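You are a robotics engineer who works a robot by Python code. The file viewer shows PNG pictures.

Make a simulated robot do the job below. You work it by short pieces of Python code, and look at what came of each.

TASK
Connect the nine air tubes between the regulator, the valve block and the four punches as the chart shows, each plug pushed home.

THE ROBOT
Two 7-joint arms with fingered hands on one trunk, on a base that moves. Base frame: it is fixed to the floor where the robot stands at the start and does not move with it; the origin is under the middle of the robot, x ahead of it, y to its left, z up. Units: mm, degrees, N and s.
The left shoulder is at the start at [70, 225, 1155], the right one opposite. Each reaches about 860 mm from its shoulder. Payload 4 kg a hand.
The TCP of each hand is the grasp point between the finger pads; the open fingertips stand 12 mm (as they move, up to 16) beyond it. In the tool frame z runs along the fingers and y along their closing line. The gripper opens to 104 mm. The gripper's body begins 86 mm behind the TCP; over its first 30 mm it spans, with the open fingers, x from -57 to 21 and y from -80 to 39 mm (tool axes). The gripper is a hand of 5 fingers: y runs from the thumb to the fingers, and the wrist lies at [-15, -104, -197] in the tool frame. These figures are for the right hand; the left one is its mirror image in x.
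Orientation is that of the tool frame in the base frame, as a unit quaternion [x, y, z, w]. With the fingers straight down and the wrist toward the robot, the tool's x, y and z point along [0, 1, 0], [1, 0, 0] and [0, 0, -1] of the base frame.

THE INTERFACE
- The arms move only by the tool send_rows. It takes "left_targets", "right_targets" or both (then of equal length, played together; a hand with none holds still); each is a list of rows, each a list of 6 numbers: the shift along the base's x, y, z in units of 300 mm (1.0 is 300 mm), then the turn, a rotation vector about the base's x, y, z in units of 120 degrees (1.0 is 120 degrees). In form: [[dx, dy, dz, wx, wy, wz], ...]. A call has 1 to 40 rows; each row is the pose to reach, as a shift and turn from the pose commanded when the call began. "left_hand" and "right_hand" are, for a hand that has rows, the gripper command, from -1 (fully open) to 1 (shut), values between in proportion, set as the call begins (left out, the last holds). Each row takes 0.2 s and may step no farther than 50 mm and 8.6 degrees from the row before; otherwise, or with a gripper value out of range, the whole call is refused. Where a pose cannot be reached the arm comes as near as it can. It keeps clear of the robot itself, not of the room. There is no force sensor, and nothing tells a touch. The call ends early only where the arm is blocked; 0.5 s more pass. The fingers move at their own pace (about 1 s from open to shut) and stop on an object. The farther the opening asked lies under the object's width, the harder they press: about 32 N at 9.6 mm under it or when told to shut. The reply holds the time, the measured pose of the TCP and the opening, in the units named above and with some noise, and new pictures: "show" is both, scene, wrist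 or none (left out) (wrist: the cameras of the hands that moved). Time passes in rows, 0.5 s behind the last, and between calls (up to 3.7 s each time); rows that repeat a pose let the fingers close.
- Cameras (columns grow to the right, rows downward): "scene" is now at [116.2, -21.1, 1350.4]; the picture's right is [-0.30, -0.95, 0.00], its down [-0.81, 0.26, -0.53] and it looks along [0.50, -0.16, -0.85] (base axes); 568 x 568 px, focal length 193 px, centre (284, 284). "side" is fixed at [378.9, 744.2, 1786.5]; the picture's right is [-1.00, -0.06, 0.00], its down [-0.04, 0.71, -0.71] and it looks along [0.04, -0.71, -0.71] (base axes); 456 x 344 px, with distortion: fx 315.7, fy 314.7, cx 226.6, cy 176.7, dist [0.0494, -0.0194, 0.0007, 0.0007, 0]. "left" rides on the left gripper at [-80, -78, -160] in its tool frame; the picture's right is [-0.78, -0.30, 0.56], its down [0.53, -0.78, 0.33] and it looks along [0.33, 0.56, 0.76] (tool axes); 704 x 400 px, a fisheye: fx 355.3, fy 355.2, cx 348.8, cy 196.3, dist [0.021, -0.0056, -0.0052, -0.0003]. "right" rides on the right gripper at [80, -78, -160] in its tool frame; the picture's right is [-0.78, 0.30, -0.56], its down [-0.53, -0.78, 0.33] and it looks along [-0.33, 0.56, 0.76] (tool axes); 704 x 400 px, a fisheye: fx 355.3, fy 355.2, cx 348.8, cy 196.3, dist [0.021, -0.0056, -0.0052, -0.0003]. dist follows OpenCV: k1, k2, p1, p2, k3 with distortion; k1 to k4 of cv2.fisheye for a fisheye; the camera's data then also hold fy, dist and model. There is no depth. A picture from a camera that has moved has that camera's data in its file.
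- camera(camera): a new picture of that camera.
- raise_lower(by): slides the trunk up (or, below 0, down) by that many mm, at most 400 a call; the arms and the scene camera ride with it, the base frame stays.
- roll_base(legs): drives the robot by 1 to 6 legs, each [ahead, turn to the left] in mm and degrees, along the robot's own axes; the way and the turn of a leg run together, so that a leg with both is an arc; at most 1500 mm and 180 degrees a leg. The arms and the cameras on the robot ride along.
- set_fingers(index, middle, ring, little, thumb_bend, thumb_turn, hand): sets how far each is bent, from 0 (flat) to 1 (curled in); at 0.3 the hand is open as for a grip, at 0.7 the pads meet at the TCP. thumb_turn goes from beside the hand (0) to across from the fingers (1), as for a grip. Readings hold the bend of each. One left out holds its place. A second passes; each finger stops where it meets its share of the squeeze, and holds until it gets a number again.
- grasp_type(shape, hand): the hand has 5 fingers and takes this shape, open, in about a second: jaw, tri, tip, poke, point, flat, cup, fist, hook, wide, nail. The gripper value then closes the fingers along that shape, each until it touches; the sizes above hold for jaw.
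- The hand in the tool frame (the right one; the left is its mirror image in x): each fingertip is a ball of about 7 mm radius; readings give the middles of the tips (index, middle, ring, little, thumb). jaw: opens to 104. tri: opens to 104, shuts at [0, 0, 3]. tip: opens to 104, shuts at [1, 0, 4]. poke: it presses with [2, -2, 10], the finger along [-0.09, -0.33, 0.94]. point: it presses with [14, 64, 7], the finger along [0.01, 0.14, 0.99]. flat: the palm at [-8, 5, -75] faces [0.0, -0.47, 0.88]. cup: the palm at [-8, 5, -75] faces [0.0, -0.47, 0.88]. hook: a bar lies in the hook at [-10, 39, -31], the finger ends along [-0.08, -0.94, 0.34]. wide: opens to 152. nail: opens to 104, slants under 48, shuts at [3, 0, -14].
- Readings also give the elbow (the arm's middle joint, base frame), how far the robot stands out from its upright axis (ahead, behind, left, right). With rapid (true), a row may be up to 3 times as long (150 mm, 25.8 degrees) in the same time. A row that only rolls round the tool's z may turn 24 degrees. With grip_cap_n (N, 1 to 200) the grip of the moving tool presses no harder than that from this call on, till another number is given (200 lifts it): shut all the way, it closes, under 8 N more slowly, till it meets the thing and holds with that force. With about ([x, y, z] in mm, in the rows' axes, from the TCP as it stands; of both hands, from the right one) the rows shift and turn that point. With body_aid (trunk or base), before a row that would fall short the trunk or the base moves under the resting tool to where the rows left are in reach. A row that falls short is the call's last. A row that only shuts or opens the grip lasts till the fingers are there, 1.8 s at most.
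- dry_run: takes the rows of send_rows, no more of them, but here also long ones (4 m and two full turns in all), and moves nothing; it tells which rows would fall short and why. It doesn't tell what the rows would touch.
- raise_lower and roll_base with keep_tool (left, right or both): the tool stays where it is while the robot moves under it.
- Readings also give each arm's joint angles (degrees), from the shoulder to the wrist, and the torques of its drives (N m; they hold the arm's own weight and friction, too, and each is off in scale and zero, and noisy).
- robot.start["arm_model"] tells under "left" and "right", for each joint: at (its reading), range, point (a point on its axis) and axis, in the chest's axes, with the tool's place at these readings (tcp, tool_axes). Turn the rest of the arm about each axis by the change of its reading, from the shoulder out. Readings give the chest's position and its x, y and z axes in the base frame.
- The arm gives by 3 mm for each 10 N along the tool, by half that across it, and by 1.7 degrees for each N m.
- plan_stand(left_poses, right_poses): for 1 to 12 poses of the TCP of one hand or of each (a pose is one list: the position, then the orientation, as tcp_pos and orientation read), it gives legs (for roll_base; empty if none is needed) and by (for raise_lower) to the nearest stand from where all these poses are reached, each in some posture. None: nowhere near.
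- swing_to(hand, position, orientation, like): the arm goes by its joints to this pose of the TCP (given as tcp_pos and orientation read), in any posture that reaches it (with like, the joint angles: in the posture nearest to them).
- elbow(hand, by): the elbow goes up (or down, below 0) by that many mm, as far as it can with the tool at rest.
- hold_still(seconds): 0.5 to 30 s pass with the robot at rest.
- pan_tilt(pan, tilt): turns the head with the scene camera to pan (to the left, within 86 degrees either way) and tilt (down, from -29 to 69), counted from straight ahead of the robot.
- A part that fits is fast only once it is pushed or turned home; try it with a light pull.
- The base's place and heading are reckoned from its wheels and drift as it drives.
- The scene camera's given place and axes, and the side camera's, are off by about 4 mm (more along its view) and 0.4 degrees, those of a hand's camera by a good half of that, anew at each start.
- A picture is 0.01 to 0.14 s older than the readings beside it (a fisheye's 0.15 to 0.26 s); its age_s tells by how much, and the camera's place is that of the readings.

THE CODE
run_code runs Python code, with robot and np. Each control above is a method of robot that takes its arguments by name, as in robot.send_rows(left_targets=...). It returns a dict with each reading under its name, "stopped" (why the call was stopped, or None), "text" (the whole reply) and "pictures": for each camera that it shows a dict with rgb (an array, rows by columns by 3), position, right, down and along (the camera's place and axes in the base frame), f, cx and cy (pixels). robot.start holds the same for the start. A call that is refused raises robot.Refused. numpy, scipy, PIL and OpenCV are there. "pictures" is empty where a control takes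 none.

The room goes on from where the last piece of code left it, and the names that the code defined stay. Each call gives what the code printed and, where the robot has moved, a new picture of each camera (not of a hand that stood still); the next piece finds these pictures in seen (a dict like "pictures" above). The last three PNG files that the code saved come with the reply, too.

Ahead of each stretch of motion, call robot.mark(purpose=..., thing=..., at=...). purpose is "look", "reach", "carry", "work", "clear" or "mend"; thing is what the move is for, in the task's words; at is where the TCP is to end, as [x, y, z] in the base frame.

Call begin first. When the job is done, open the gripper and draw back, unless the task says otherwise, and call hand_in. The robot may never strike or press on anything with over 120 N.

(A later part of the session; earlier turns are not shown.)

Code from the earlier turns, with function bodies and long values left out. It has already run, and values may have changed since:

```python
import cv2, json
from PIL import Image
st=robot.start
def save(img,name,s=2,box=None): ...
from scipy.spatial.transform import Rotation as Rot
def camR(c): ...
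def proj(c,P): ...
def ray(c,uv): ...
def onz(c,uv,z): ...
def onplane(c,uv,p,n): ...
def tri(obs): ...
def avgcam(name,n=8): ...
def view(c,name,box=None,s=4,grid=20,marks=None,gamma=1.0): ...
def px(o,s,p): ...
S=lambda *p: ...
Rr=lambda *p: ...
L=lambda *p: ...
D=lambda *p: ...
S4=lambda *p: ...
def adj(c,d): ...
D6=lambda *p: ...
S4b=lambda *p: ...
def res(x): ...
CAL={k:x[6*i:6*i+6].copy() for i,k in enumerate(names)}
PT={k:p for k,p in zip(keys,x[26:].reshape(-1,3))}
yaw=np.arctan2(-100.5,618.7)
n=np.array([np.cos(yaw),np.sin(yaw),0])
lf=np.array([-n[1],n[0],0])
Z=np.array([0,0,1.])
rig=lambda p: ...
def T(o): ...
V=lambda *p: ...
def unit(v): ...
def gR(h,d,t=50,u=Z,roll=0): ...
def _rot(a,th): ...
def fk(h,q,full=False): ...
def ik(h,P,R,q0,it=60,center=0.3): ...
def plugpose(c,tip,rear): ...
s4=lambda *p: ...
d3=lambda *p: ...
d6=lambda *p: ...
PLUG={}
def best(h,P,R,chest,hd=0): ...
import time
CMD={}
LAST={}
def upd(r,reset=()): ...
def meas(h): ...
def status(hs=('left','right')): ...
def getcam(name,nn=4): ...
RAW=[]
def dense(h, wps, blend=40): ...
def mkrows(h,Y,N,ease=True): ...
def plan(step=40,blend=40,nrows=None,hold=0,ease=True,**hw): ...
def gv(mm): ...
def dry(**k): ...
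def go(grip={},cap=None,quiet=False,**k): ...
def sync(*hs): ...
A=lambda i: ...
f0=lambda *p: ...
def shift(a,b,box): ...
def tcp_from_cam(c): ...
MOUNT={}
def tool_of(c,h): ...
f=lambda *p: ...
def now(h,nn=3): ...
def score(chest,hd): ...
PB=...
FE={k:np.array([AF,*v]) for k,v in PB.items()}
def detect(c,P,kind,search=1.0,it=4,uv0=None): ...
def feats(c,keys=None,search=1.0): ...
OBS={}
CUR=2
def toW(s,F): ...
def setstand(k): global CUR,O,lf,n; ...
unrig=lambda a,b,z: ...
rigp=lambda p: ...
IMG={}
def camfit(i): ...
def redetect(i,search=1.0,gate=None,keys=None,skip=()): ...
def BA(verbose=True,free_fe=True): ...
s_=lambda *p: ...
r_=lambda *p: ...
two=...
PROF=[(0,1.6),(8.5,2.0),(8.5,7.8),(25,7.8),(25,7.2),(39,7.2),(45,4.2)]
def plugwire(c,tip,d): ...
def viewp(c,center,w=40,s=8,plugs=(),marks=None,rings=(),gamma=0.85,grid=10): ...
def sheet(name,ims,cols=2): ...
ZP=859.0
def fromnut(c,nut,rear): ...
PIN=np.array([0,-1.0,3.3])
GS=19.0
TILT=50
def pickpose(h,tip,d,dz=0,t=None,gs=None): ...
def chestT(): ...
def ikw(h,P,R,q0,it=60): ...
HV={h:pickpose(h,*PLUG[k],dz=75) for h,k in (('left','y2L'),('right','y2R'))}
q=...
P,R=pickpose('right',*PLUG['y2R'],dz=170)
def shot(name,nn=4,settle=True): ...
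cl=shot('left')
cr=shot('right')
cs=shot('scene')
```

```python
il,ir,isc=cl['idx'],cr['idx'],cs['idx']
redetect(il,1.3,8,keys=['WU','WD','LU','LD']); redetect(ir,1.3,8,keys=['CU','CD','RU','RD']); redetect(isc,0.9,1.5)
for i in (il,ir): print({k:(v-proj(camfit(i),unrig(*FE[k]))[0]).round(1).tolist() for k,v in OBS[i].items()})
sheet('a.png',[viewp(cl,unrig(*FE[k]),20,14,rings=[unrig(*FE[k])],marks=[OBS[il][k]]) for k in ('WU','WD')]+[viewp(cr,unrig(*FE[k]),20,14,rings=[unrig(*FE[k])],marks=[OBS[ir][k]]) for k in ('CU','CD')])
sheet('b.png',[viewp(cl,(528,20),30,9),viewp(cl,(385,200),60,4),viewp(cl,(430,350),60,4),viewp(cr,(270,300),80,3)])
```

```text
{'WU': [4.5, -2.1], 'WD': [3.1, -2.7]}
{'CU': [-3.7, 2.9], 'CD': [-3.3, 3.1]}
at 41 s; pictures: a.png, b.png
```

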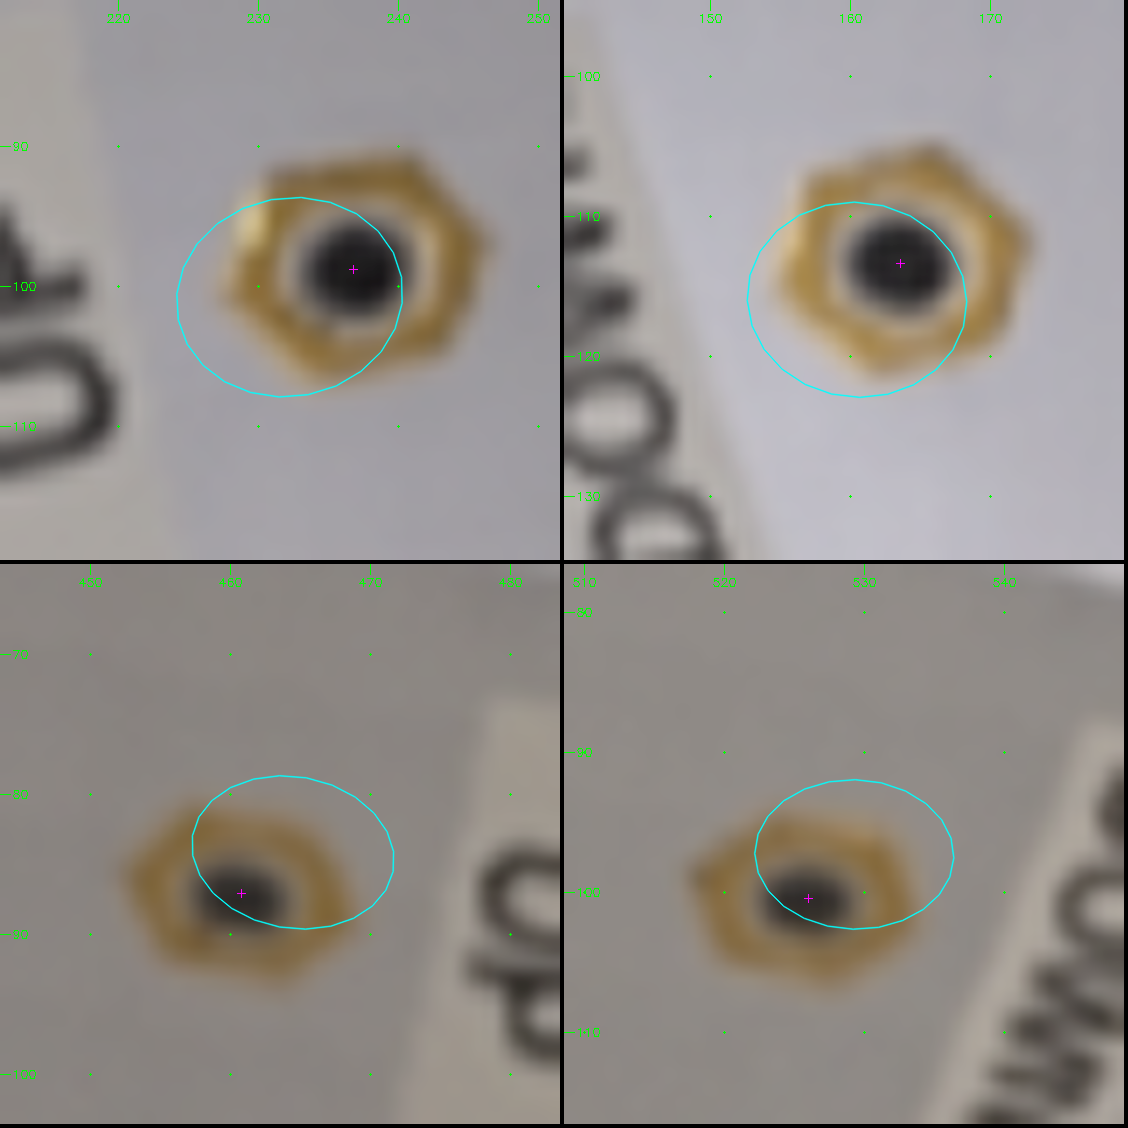

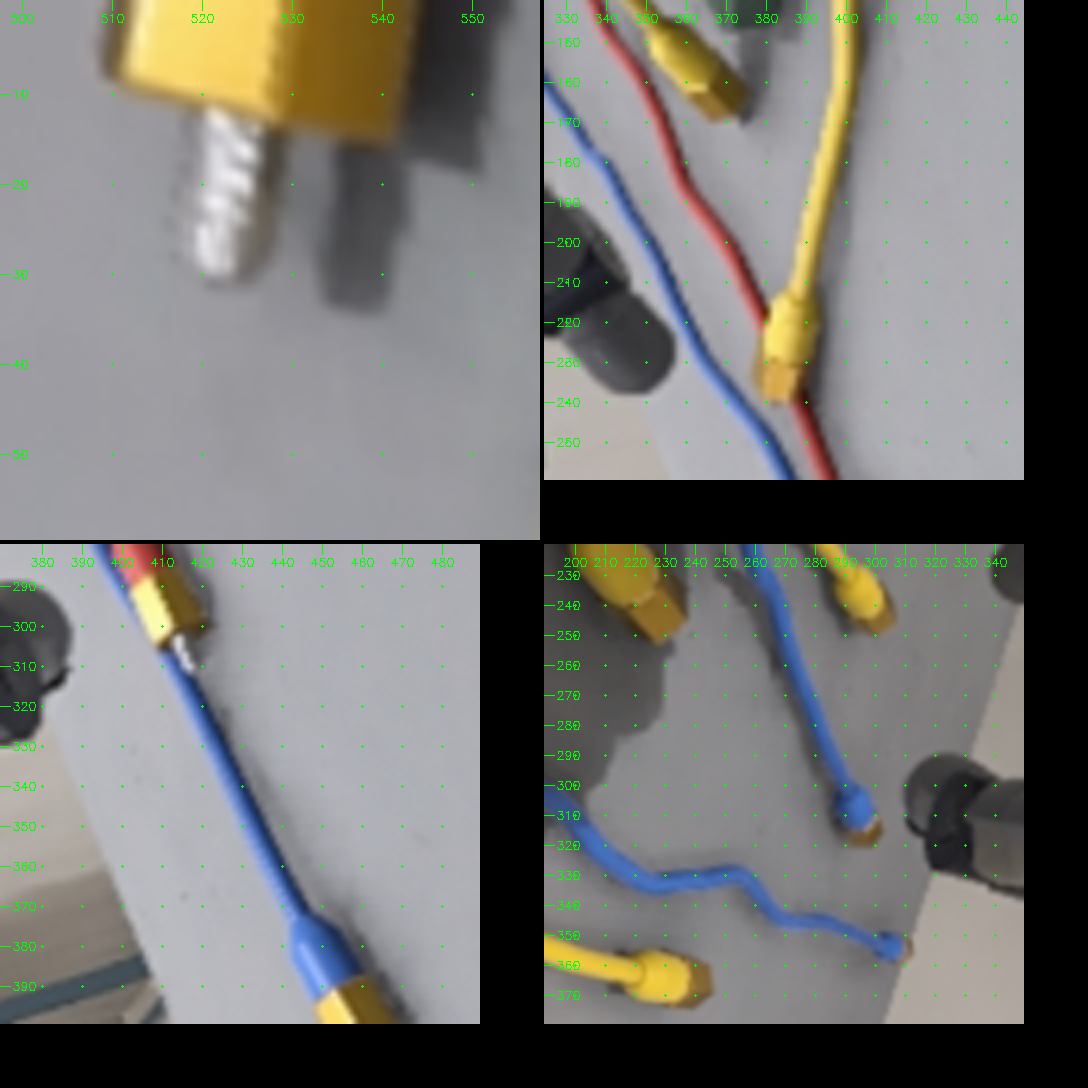

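```python
BA()
for k in PB: print(k,FE[k].round(1),end='; ')
from scipy.optimize import minimize
S_PIN,S_NUT,S_BOOT,S_END=8.5,23.7,39.0,45.3
PROF=[(0,1.8),(S_PIN,2.1),(S_PIN,7.6),(S_NUT,7.6),(S_NUT,6.9),(S_BOOT,6.9),(S_END,4.2)]
def plugwire(c,tip,d):
    d=unit(d); v=unit(tip-20*d-c['position']); e1=unit(np.cross(d,v)); e2=np.cross(d,e1); Ls=[]
    for sg in (1,-1): Ls.append(proj(c,[tip-s*d+sg*r_*e1 for s,r_ in PROF]))
    th=np.linspace(0,2*np.pi,25)
    for s,r_ in ((S_PIN,7.6),(S_NUT,6.9),(S_END,4.2)): Ls.append(proj(c,[tip-s*d+r_*(np.cos(t)*e1+np.sin(t)*e2) for t in th]))
    return Ls
def chroma(img):
    f=img.astype(np.float32); mx=f.max(-1); return (mx-f.min(-1))/(mx+12)
_th=np.linspace(0,2*np.pi,20,endpoint=False); _th6=np.arange(6)*np.pi/3
def plugpolys(c,tip,d,roll):
    e1=unit(np.cross(d,Z)); e2=np.cross(e1,d)
    ring=lambda s,r_,t:tip-s*d+r_*(np.outer(np.cos(t),e1)+np.outer(np.sin(t),e2))
    parts=[np.vstack([ring(S_PIN,8.0,_th6+roll),ring(S_NUT,8.0,_th6+roll)]),np.vstack([ring(S_NUT,6.9,_th),ring(S_BOOT,6.9,_th),ring(S_END,4.2,_th)]),np.vstack([ring(S_END,3,_th),ring(S_END+14,3,_th)])]
    return [proj(c,p) for p in parts]
def rendermask(polys,x0,y0,W,H,ss=4):
    m=np.zeros((H*ss,W*ss),np.uint8)
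    for p in polys:
        hull=cv2.convexHull(np.round(((p-[x0,y0]+.5)*ss-.5)*16).astype(np.int32)); cv2.fillConvexPoly(m,hull,255,cv2.LINE_AA,4)
    return cv2.resize(m,(W,H),interpolation=cv2.INTER_AREA).astype(np.float32)/255
def prep(c,tip,d,pad=12):
    pp=np.vstack(plugpolys(c,tip,d,0)); H_,W_=c['rgb'].shape[:2]
    x0,y0=np.maximum(np.floor(pp.min(0)-pad),0).astype(int); x1,y1=np.minimum(np.ceil(pp.max(0)+pad),[W_,H_]).astype(int)
    ch=np.clip((chroma(c['rgb'][y0:y1,x0:x1])-0.12)/0.45,0,1)
    return x0,y0,x1-x0,y1-y0,ch
def fittable(cams,tip,d,z=None,freez=False):
    z=ZP if z is None else z; out=None
    for rnd in range(2):
        D_=[prep(c,tip,d,14 if rnd==0 else 6) for c in cams]; mid=tip-22*d; a0=np.arctan2(d[1],d[0])
        def pose(x):
            dd=np.array([np.cos(a0+x[2]/30),np.sin(a0+x[2]/30),0]); m=np.array([mid[0]+x[0],mid[1]+x[1],z+(x[4] if freez else 0)]); return m+22*dd,dd
        def cost(x):
            t,dd=pose(x); s=0
            for c,(x0,y0,W,H,ch) in zip(cams,D_):
                m=cv2.GaussianBlur(rendermask(plugpolys(c,t,dd,x[3]/5),x0,y0,W,H),(0,0),0.7); s+=((m-ch)**2).sum()
            return s
        N=5 if freez else 4; bst=None
        for r0 in (0,2.6):
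            x0_=np.zeros(N); x0_[3]=r0
            o=minimize(cost,x0_,method='Nelder-Mead',options=dict(initial_simplex=x0_+np.vstack([np.zeros(N),np.eye(N)*(2.5 if rnd==0 else 1)]),xatol=.05,fatol=.02,maxfev=300))
            if bst is None or o.fun<bst.fun: bst=o
        tip,d=pose(bst.x); z=tip[2]
    return tip,d,bst.fun,np.degrees(bst.x[3]/5)%60
def pinfo(k,p,d): print(k,rigp(p).round(1),'yaw',round(np.degrees(np.arctan2(d@lf,d@n)),1),'pitch',round(np.degrees(np.arcsin(d[2])),1))
cl,cr=camfit(il),camfit(ir)
print()
for k,cams in (('y2L',[cl,camfit(14)]),('y2R',[cr,camfit(15)]),('y1R',[cr,camfit(15)]),('y3R',[cr,camfit(15)])):
    p,d=PLUG[k]; p=p.copy(); p[2]=856.5
    p,d,fv,ro=fittable(cams,p,d,856.5,True); pinfo(k,p,d); print(fv,ro); PLUG[k]=(p,d)
sheet('a.png',[viewp(c,PLUG[k][0]-22*PLUG[k][1],w,s,[PLUG[k]]) for c,k,w,s in ((cl,'y2L',36,8),(cr,'y2R',36,8),(camfit(14),'y2L',18,16),(camfit(15),'y2R',18,16))])
```

```text
13 left 16 med 0.2 [ 0.1  -0.05  0.02  0.01 -0.08 -0.03]
14 scene 32 med 0.15 [ 0.17 -0.02 -0.35 -0.04 -0.   -0.03]
15 right 26 med 0.27 [ 0.21  0.25  0.28  0.08 -0.07  0.01]
17 scene 33 med 0.12 [-0.12 -0.02 -0.05 -0.04  0.04 -0.02]
2 scene 33 med 0.29 [-0.04 -0.39  1.04  0.04 -0.01  0.04]
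12 scene 33 med 0.21 [ 0.01  0.53 -0.44  0.1  -0.06  0.03]
18 right 15 med 0.14 [ 0.12  0.05 -0.12  0.01  0.01 -0.05]
19 left 3 med 0.08 [-0.09 -0.05 -0.02 -0.01  0.01 -0.01]
1 right 8 med 0.2 [-0.17  0.19  0.01  0.04  0.02  0.  ]
16 side 1 med 0.03 [ 0.02  0.02  0.    0.01 -0.01  0.  ]
21 left 2 med 0.34 [-0.38  0.25  0.02  0.03  0.04  0.05]
22 right 2 med 0.15 [ 0.03 -0.63 -0.16 -0.1  -0.02  0.05]
23 scene 34 med 0.15 [ 0.13  0.06 -0.24 -0.03 -0.   -0.02]
{'scene': [2.61, 2.68, -2.04, 0.23, -0.36, -0.0], 'side': [0.39, 0.34, 0.13, 0.08, -0.1, 0.01], 'left': [-1.93, 0.77, 0.36, 0.07, -0.07, 0.01], 'right': [1.02, -0.71, 0.07, 0.09, -0.14, -0.0]}
{0: [0.0, 0.0, -9.23], 1: [-1.87, -0.22, -9.19], 2: [-1.65, 1.46, -8.94], 'side': [0.0, 0.0, -9.23]}
P [518.1  43.9 941.9]; OUT [ 517.9   13.3 1067.9]; WD [ 518.   245.8 1050.7]; WU [517.9 245.9 985.5]; LD [ 517.9  135.5 1050.6]; LU [518.  135.5 985.5]; RD [ 518.  -225.8 1050.7]; RU [ 518.  -225.8  985.6]; CD [ 517.9 -336.2 1050.7]; CU [ 518.  -336.1  985.6]; 1A [518.   -0.6 951.5]; 1B [518.   -0.6 900. ]; 2A [518.  -44.9 951.5]; 2B [518.  -44.8 899.9]; 3A [517.9 -89.  951.5]; 3B [518.  -89.  899.9]; 4A [ 518.  -132.5  951.5]; 4B [ 518.  -132.5  899.9]; 
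y2L [340.4 268.7 859. ] yaw 85.5 pitch 0.0
163.63812255859375 8.793280219816328
y2R [ 304.7 -300.   859.5] yaw -93.5 pitch 0.0
201.88685607910156 11.644567117602207
y1R [ 359.7 -430.4  857.5] yaw -88.3 pitch 0.0
133.42529296875 18.201497515776996
y3R [ 227.9 -391.   856.9] yaw -90.1 pitch 0.0
171.5734405517578 34.07372213125104
at 41 s; pictures: a.png
```

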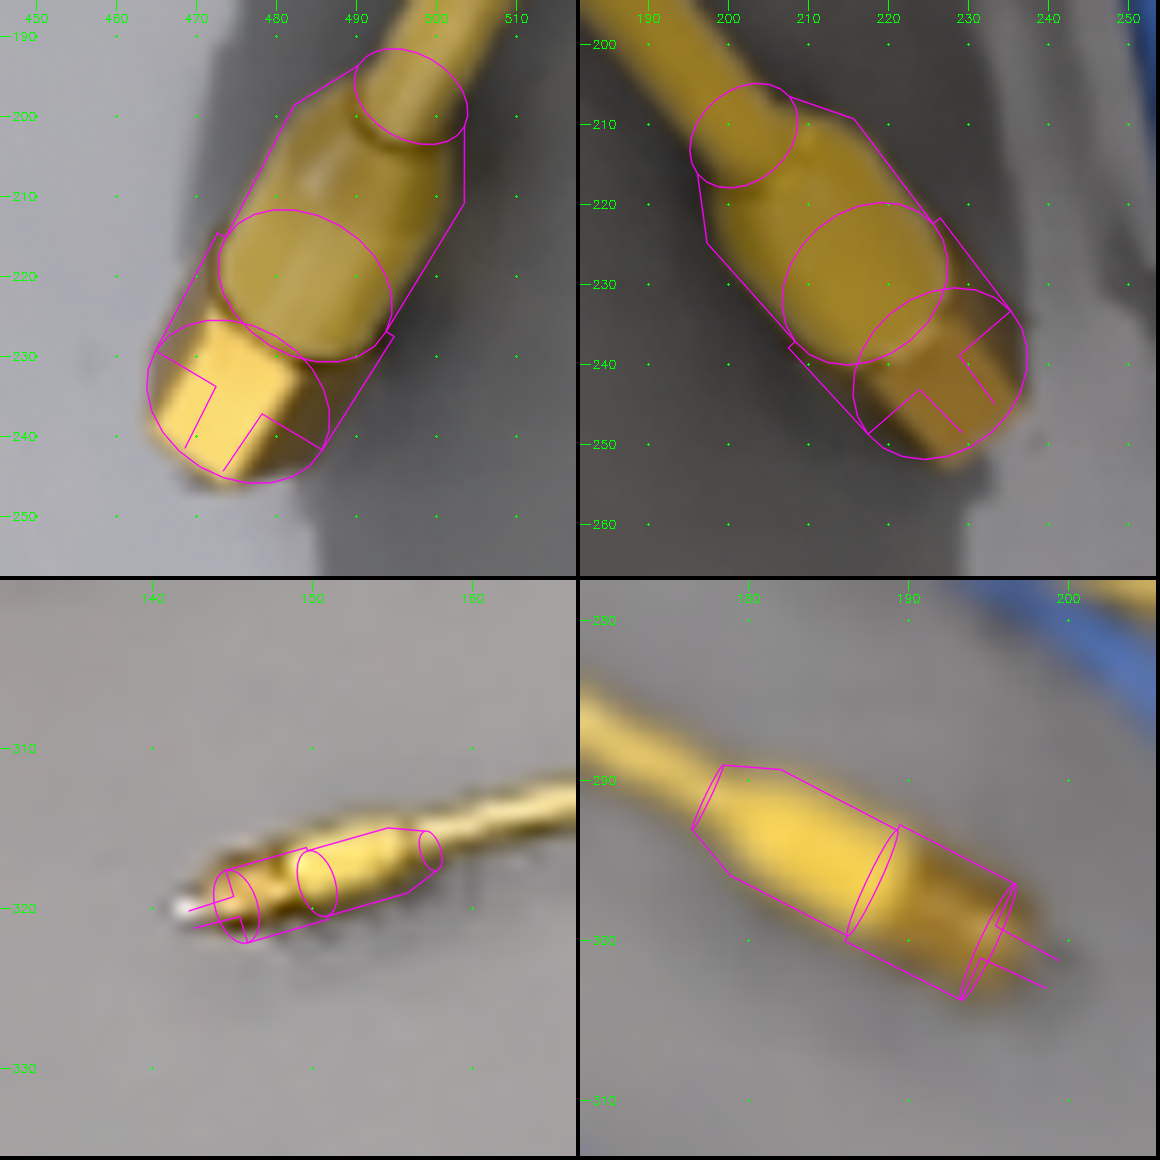

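```python
GEO=dict(nut=23.7,boot=38.5,end=44.5,rn=8.0,rb=6.8,re=4.3)
def plugpolys(c,tip,d,roll,g=None,ign=False):
    g=g or GEO; e1=unit(np.cross(d,Z)); e2=np.cross(e1,d)
    ring=lambda s,r_,t:tip-s*d+r_*(np.outer(np.cos(t),e1)+np.outer(np.sin(t),e2))
    if ign: return [proj(c,np.vstack([ring(g['end']+9,6,_th),ring(g['end']+70,16,_th)]))]
    parts=[np.vstack([ring(S_PIN,g['rn'],_th6+roll),ring(g['nut'],g['rn'],_th6+roll)]),np.vstack([ring(g['nut'],g['rb'],_th),ring(g['boot'],g['rb'],_th),ring(g['end'],g['re'],_th)]),np.vstack([ring(g['end'],3,_th),ring(g['end']+25,3,_th)])]
    return [proj(c,p) for p in parts]
def prep(c,tip,d,pad=12):
    pl=plugpolys(c,tip,d,0); pp=np.vstack(pl[:2]); H_,W_=c['rgb'].shape[:2]
    x0,y0=np.maximum(np.floor(pp.min(0)-pad),0).astype(int); x1,y1=np.minimum(np.ceil(pp.max(0)+pad),[W_,H_]).astype(int)
    W,H=x1-x0,y1-y0; cr_=chroma(c['rgb'][y0:y1,x0:x1]); m=rendermask(pl[:2],x0,y0,W,H)
    fg=np.percentile(cr_[m>.9],60) if (m>.9).any() else .6; bg=np.percentile(cr_,20)
    ch=np.clip((cr_-bg-0.2*(fg-bg))/(0.6*(fg-bg)),0,1)
    wt=(1-rendermask(plugpolys(c,tip,d,0,ign=True),x0,y0,W,H))*(cv2.distanceTransform((m<.5).astype(np.uint8),cv2.DIST_L2,3)<pad)
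    return x0,y0,W,H,ch,wt
def mcost(c,D,t,dd,roll,g=None):
    x0,y0,W,H,ch,wt=D; m=cv2.GaussianBlur(rendermask(plugpolys(c,t,dd,roll,g),x0,y0,W,H),(0,0),0.6); return (wt*(m-ch)**2).sum()
def nm(cost,x0,st_,maxfev=400):
    N=len(x0); return minimize(cost,x0,method='Nelder-Mead',options=dict(initial_simplex=x0+np.vstack([np.zeros(N),np.eye(N)*st_]),xatol=.05,fatol=.02,maxfev=maxfev))
def fittable(cams,tip,d,z=None,freez=False):
    z=ZP if z is None else z
    for rnd in range(3):
        D_=[prep(c,tip,d,(10,5,4)[rnd]) for c in cams]; mid=tip-22*d; a0=np.arctan2(d[1],d[0])
        def pose(x):
            dd=np.array([np.cos(a0+x[2]/30),np.sin(a0+x[2]/30),0]); m=np.array([mid[0]+x[0],mid[1]+x[1],z+(x[4] if freez else 0)]); return m+22*dd,dd
        cost=lambda x:sum(mcost(c,D,*pose(x),x[3]/5) for c,D in zip(cams,D_))
        N=5 if freez else 4; os_=[]
        for r0 in (0,2.6):
            x0_=np.zeros(N); x0_[3]=r0; os_.append(nm(cost,x0_,2.5 if rnd==0 else 1,250))
        bst=min(os_,key=lambda o:o.fun); tip,d=pose(bst.x); z=tip[2]
    return tip,d,bst.fun,np.degrees(bst.x[3]/5)%60
def plugwire(c,tip,d):
    g=GEO; d=unit(d); v=unit(tip-20*d-c['position']); e1=unit(np.cross(d,v)); e2=np.cross(d,e1); Ls=[]
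    PR=[(0,1.8),(S_PIN,2.1),(S_PIN,g['rn']*.94),(g['nut'],g['rn']*.94),(g['nut'],g['rb']),(g['boot'],g['rb']),(g['end'],g['re'])]
    for sg in (1,-1): Ls.append(proj(c,[tip-s*d+sg*r_*e1 for s,r_ in PR]))
    th=np.linspace(0,2*np.pi,25)
    for s,r_ in ((S_PIN,g['rn']*.94),(g['nut'],g['rb']),(g['end'],g['re'])): Ls.append(proj(c,[tip-s*d+r_*(np.cos(t)*e1+np.sin(t)*e2) for t in th]))
    return Ls
ZP=857.0
c7=camfit(7); q=onz(c7,[px((260,140),5,(333,697)),px((260,140),5,(636,585))],ZP); d=unit(q[0]-q[1]); tip=q[0]
D=prep(c7,tip,d,6); a0=np.arctan2(d[1],d[0])
def g_(x): return dict(nut=23.7+x[4],boot=38.5+x[5],end=44.5+x[6],rn=8+x[7]/2,rb=6.8+x[8]/2,re=4.3+x[9]/2)
def ps(x): dd=np.array([np.cos(a0+x[2]/30),np.sin(a0+x[2]/30),0]); return tip+[x[0],x[1],0],dd
x=np.zeros(10)
for _ in range(3): x=nm(lambda x:mcost(c7,D,*ps(x),x[3]/5,g_(x)),x,1,900).x
print(g_(x),x[:4]); GEO.update(g_(x))
sheet('a.png',[viewp(c7,tip-22*d,45,12,[ps(x)])],1)
```

```text
{'nut': 25.616139937311132, 'boot': 37.73589755774257, 'end': 45.28890612132793, 'rn': 7.616429320623097, 'rb': 7.2101387928178395, 're': 4.045198969064825} [ 0.96 -0.88 -1.1   2.83]
at 41 s; pictures: a.png
```

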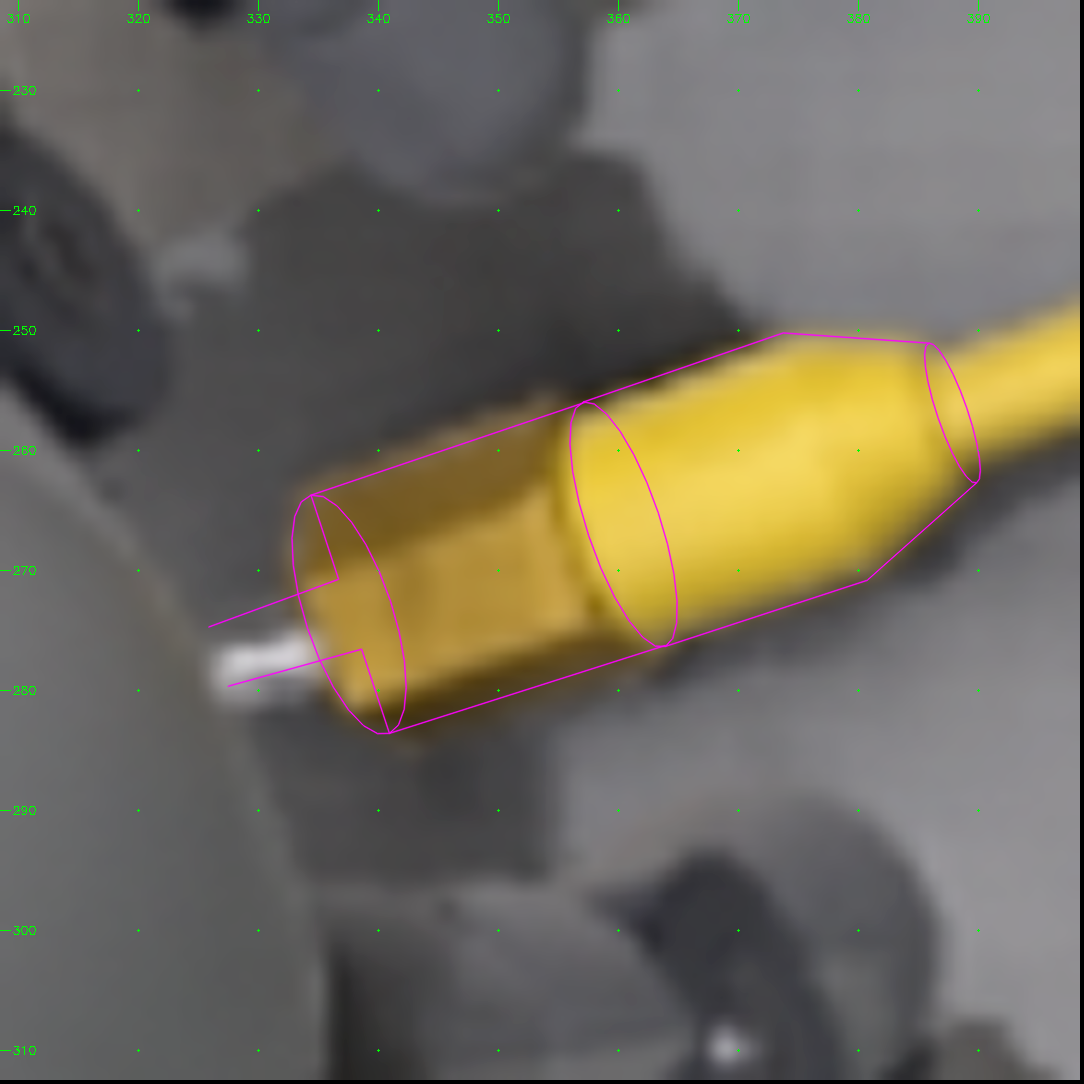

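```python
GEO.update(nut=24.7,boot=37.7,end=45.0,rn=8.0,rb=7.05,re=4.1)
t0=time.time()
for k,cams in (('y2L',[cl,camfit(14)]),('y2R',[cr,camfit(15)]),('y1R',[cr,camfit(15)]),('y3R',[cr,camfit(15)])):
    p,d=PLUG[k]; p=p.copy(); p[2]=ZP
    p,d,fv,ro=fittable(cams,p,d,ZP,True); pinfo(k,p,d); print(fv,ro)
    p2,d2,fv,ro=fittable(cams[:1],p,d,ZP); pinfo(k+' own',p2,d2); PLUG[k]=(p2,d2)
print(time.time()-t0)
sheet('a.png',[viewp(c,PLUG[k][0]-22*PLUG[k][1],w,s,[PLUG[k]]) for c,k,w,s in ((cl,'y2L',36,8),(cr,'y2R',36,8),(camfit(14),'y2L',18,16),(camfit(15),'y2R',18,16))])
```

```text
y2L [342.3 272.2 856.9] yaw 85.4 pitch 0.0
25.327783584594727 12.777848676772019
y2L own [342.2 272.2 857. ] yaw 85.4 pitch 0.0
y2R [ 305.4 -302.8  858.2] yaw -93.4 pitch 0.0
24.792861938476562 9.83157628982706
y2R own [ 305.8 -304.7  857. ] yaw -93.6 pitch 0.0
y1R [ 360.7 -432.8  857.3] yaw -86.8 pitch 0.0
11.66141128540039 14.488420553796484
y1R own [ 361.2 -433.7  857. ] yaw -86.6 pitch 0.0
y3R [ 228.  -393.   856.8] yaw -89.6 pitch 0.0
17.948585510253906 34.420037266612276
y3R own [ 227.9 -393.4  857. ] yaw -90.1 pitch 0.0
8.965075016021729
at 41 s; pictures: a.png
```

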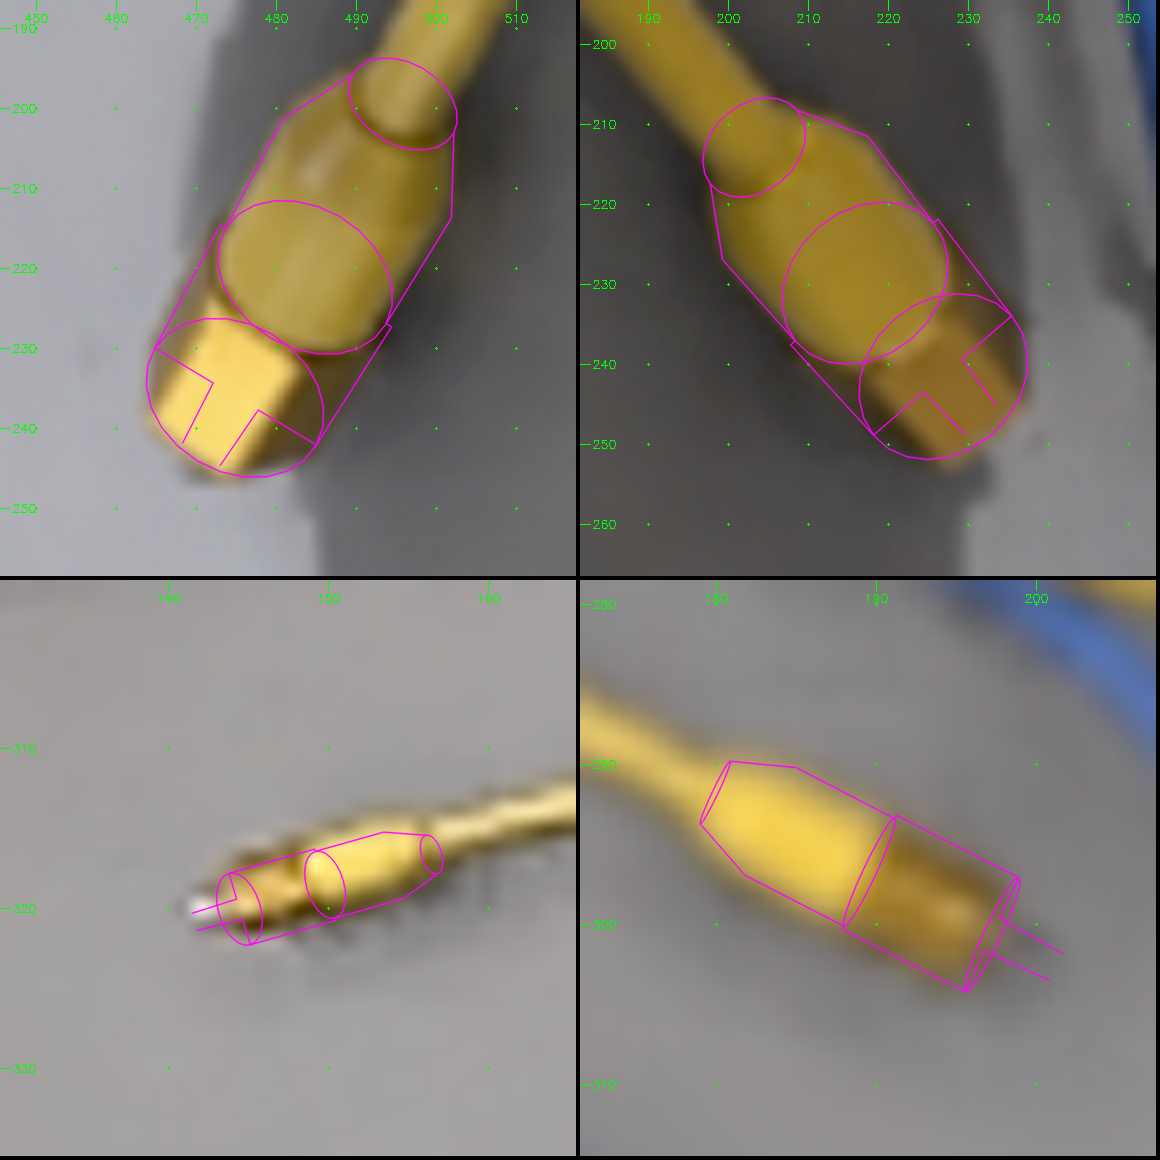

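```python
for h in ('left','right'):
    c=st['pictures'][h]; P=np.array(st[h+'_tcp_pos']); R=Rot.from_quat(st[h+'_orientation']).as_matrix()
    MOUNT[h]=((c['position']-P)@R,camR(c)@R)
def actual(i): return tool_of(adj(RAW[i],IMG.get(i,np.zeros(6))),RAW[i]['name'])
ZP=857.2; GS=18.0
CMD['left']=actual(il); CMD['right']=actual(ir)
TG={h:pickpose(h,*PLUG[k],dz=0.0) for h,k in (('left','y2L'),('right','y2R'))}
go(left=[(TG['left'][0]+[0,0,20],TG['left'][1]),TG['left']],right=[(TG['right'][0]+[0,0,20],TG['right'][1]),TG['right']],step=16,grip={'left':gv(30),'right':gv(30)})
cl=shot('left'); cr=shot('right')
for h,c in (('left',cl),('right',cr)): print(h,LAST[h+'_fingertips'][0],LAST[h+'_fingertips'][4],rig(actual(c['idx'])[0]-CMD[h][0]))
def tipmarks(c,h):
    P,R=actual(c['idx']); return proj(c,P+np.array(LAST[h+'_fingertips'])[[0,4]]@R.T)
sheet('a.png',[viewp(c,PLUG[k][0]-22*PLUG[k][1],55,6,[PLUG[k]],marks=tipmarks(c,c['name'])) for c,k in ((cl,'y2L'),(cr,'y2R'))])
```

```text
left tcp [373.5 193.9 863.4] gap 32.3 q [  39.   46.  -77.  112.   -7. -104.   48.] el [ 178.  378. 1068.] err(rig) [-0.9 -3.2  4.3] rot [-0.3 -0.3 -0.2]
right tcp [ 258.  -327.7  859.2] gap 30.9 q [  85.   16. -134.  104.   37.  -99.   89.] el [ 145. -390. 1211.] err(rig) [-0.4 -0.5  0.1] rot [ 0.2 -0.  -0.4]
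t 42.8 base [-155.3, 2.7, -14.4] chest [-156.2, 1.7, 1254.2]
left [0.1, 22.0, 4.4] [0.3, -23.0, 3.0] [-1.01 -1.13  2.74]
right [0.0, 21.8, 2.8] [0.4, -23.0, 2.7] [ 0.72 -1.78  0.15]
at 43 s; pictures: scene, right, left, side, a.png
```

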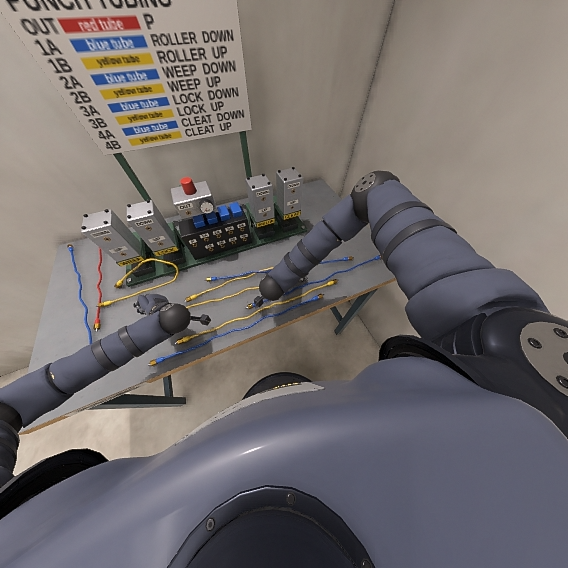

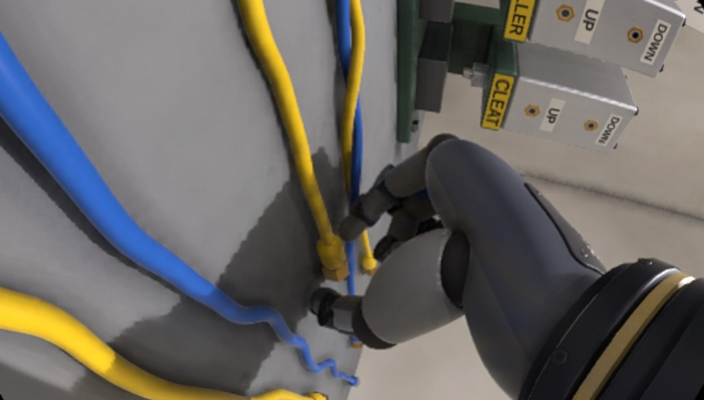

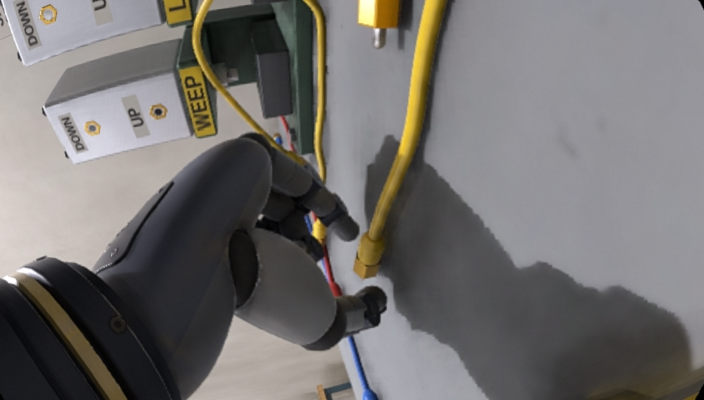

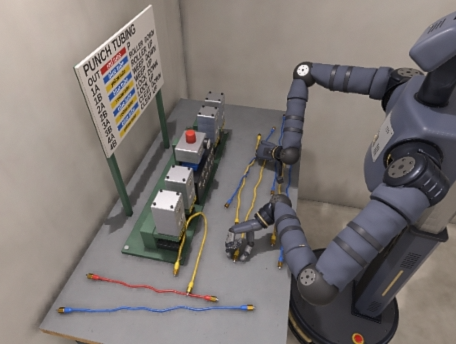

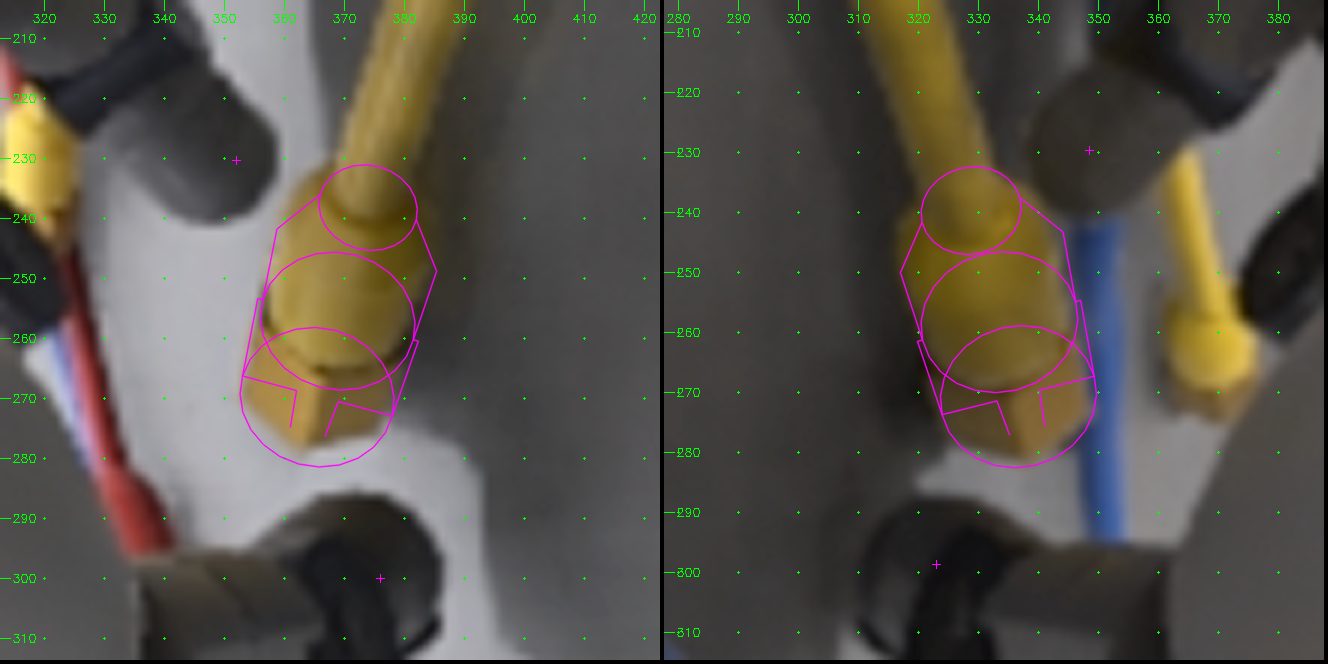

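```python
i_l2,i_r2=cl['idx'],cr['idx']
Pl,Rl=CMD['left']; Pr,Rr_=CMD['right']
go(left=[(Pl+[0,0,-4.5]+1.0*lf+0.7*n,Rl)],right=[(Pr+[0,0,-2.2],Rr_)],nrows=2,hold=3,grip={'left':gv(6),'right':gv(6)},cap=16)
cl=shot('left'); cr=shot('right')
for h,c in (('left',cl),('right',cr)): print(h,LAST[h+'_fingertips'][0],LAST[h+'_fingertips'][4],rig(actual(c['idx'])[0]-CMD[h][0]))
sheet('a.png',[viewp(c,PLUG[k][0]-22*PLUG[k][1],45,8,[PLUG[k]]) for c,k in ((cl,'y2L'),(cr,'y2R'))])
```

```text
left tcp [373.  193.3 859.5] gap 15.7 q [  39.   46.  -77.  112.   -7. -103.   48.] el [ 176.  379. 1063.] err(rig) [-2.  -4.9  4.9] rot [-0.3  0.  -0.2]
right tcp [ 261.2 -327.6  862.8] gap 10.7 q [  85.   16. -134.  104.   37. -100.   90.] el [ 143. -386. 1212.] err(rig) [2.7 0.1 5.9] rot [-0.4 -1.  -0.6]
t 44.2 base [-155.4, 2.7, -14.4] chest [-157.2, 1.8, 1254.0]
left [-0.6, 12.2, 3.6] [-0.5, -13.3, 2.2] [-0.75 -3.29  4.28]
right [3.5, 14.5, 5.2] [-4.3, -10.6, 1.7] [ 1.83 -1.01  3.43]
at 44 s; pictures: scene, right, left, side, a.png
```

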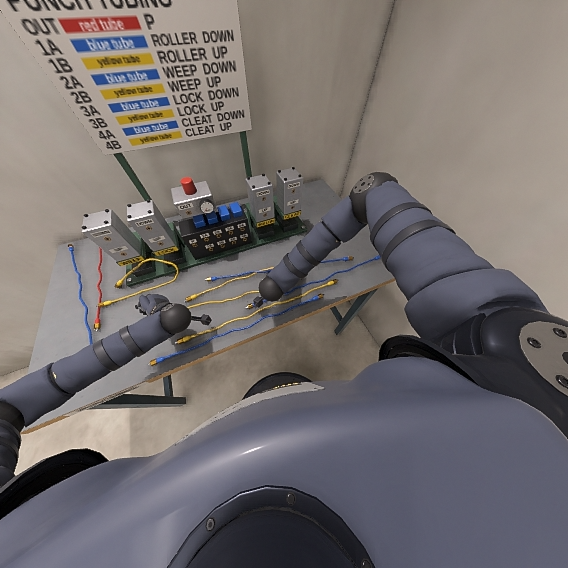

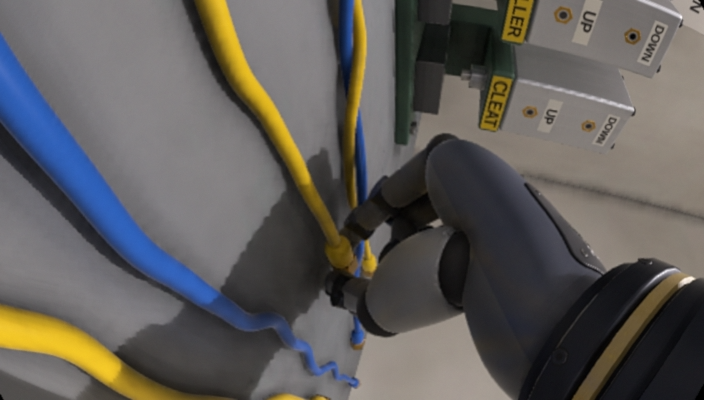

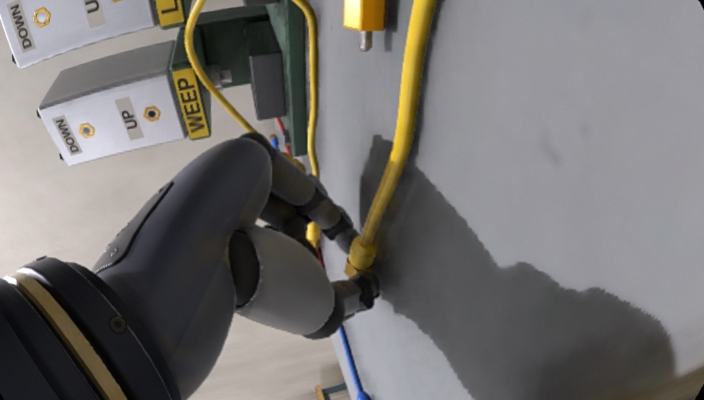

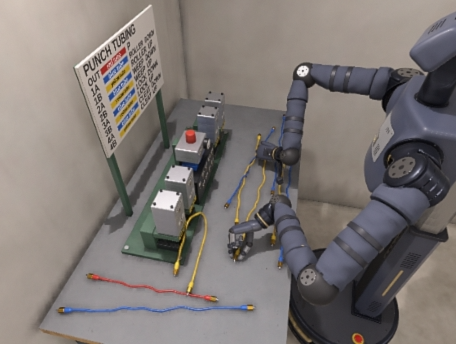

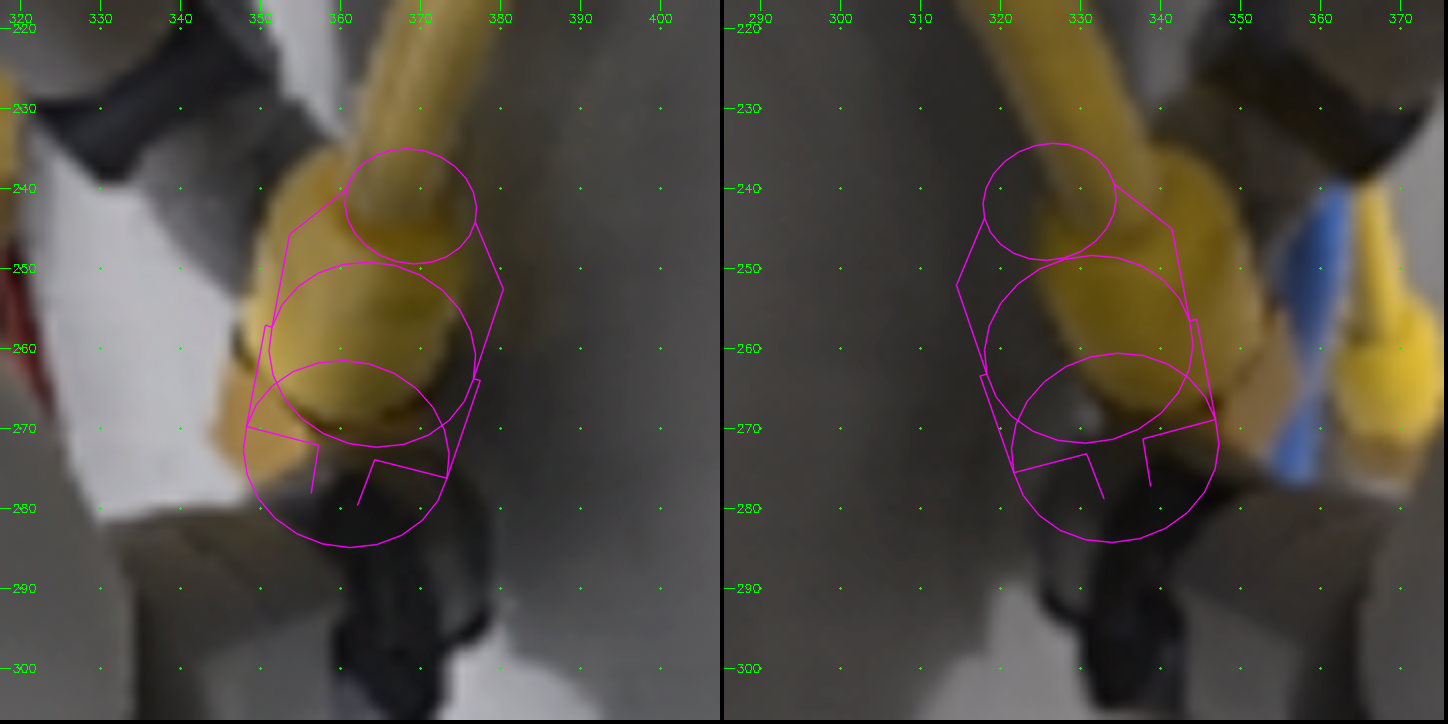

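```python
def tips(h):
    import re
    t=robot.dry_run(**{h+'_targets':[[0]*6]})['text']; return np.array(json.loads(re.search(r'(\[\[.*\]\])',t).group(1)))
cl=shot('left'); cr=shot('right'); cd=shot('side'); cs=shot('scene')
for h in ('left','right'): T_=tips(h); print(h,(T_[0]-T_[4])@CMD[h][1])
sheet('a.png',[viewp(c,PLUG[k][0]-22*PLUG[k][1],45,7,[PLUG[k]]) for c,k in ((cl,'y2L'),(cr,'y2R'))]+[viewp(cd,PLUG[k][0]-22*PLUG[k][1],25,12) for k in ('y2L','y2R')])
```

```text
left [-0.74 25.71  0.67]
right [ 1.87 24.73  2.44]
at 44 s; pictures: scene, side, a.png
```

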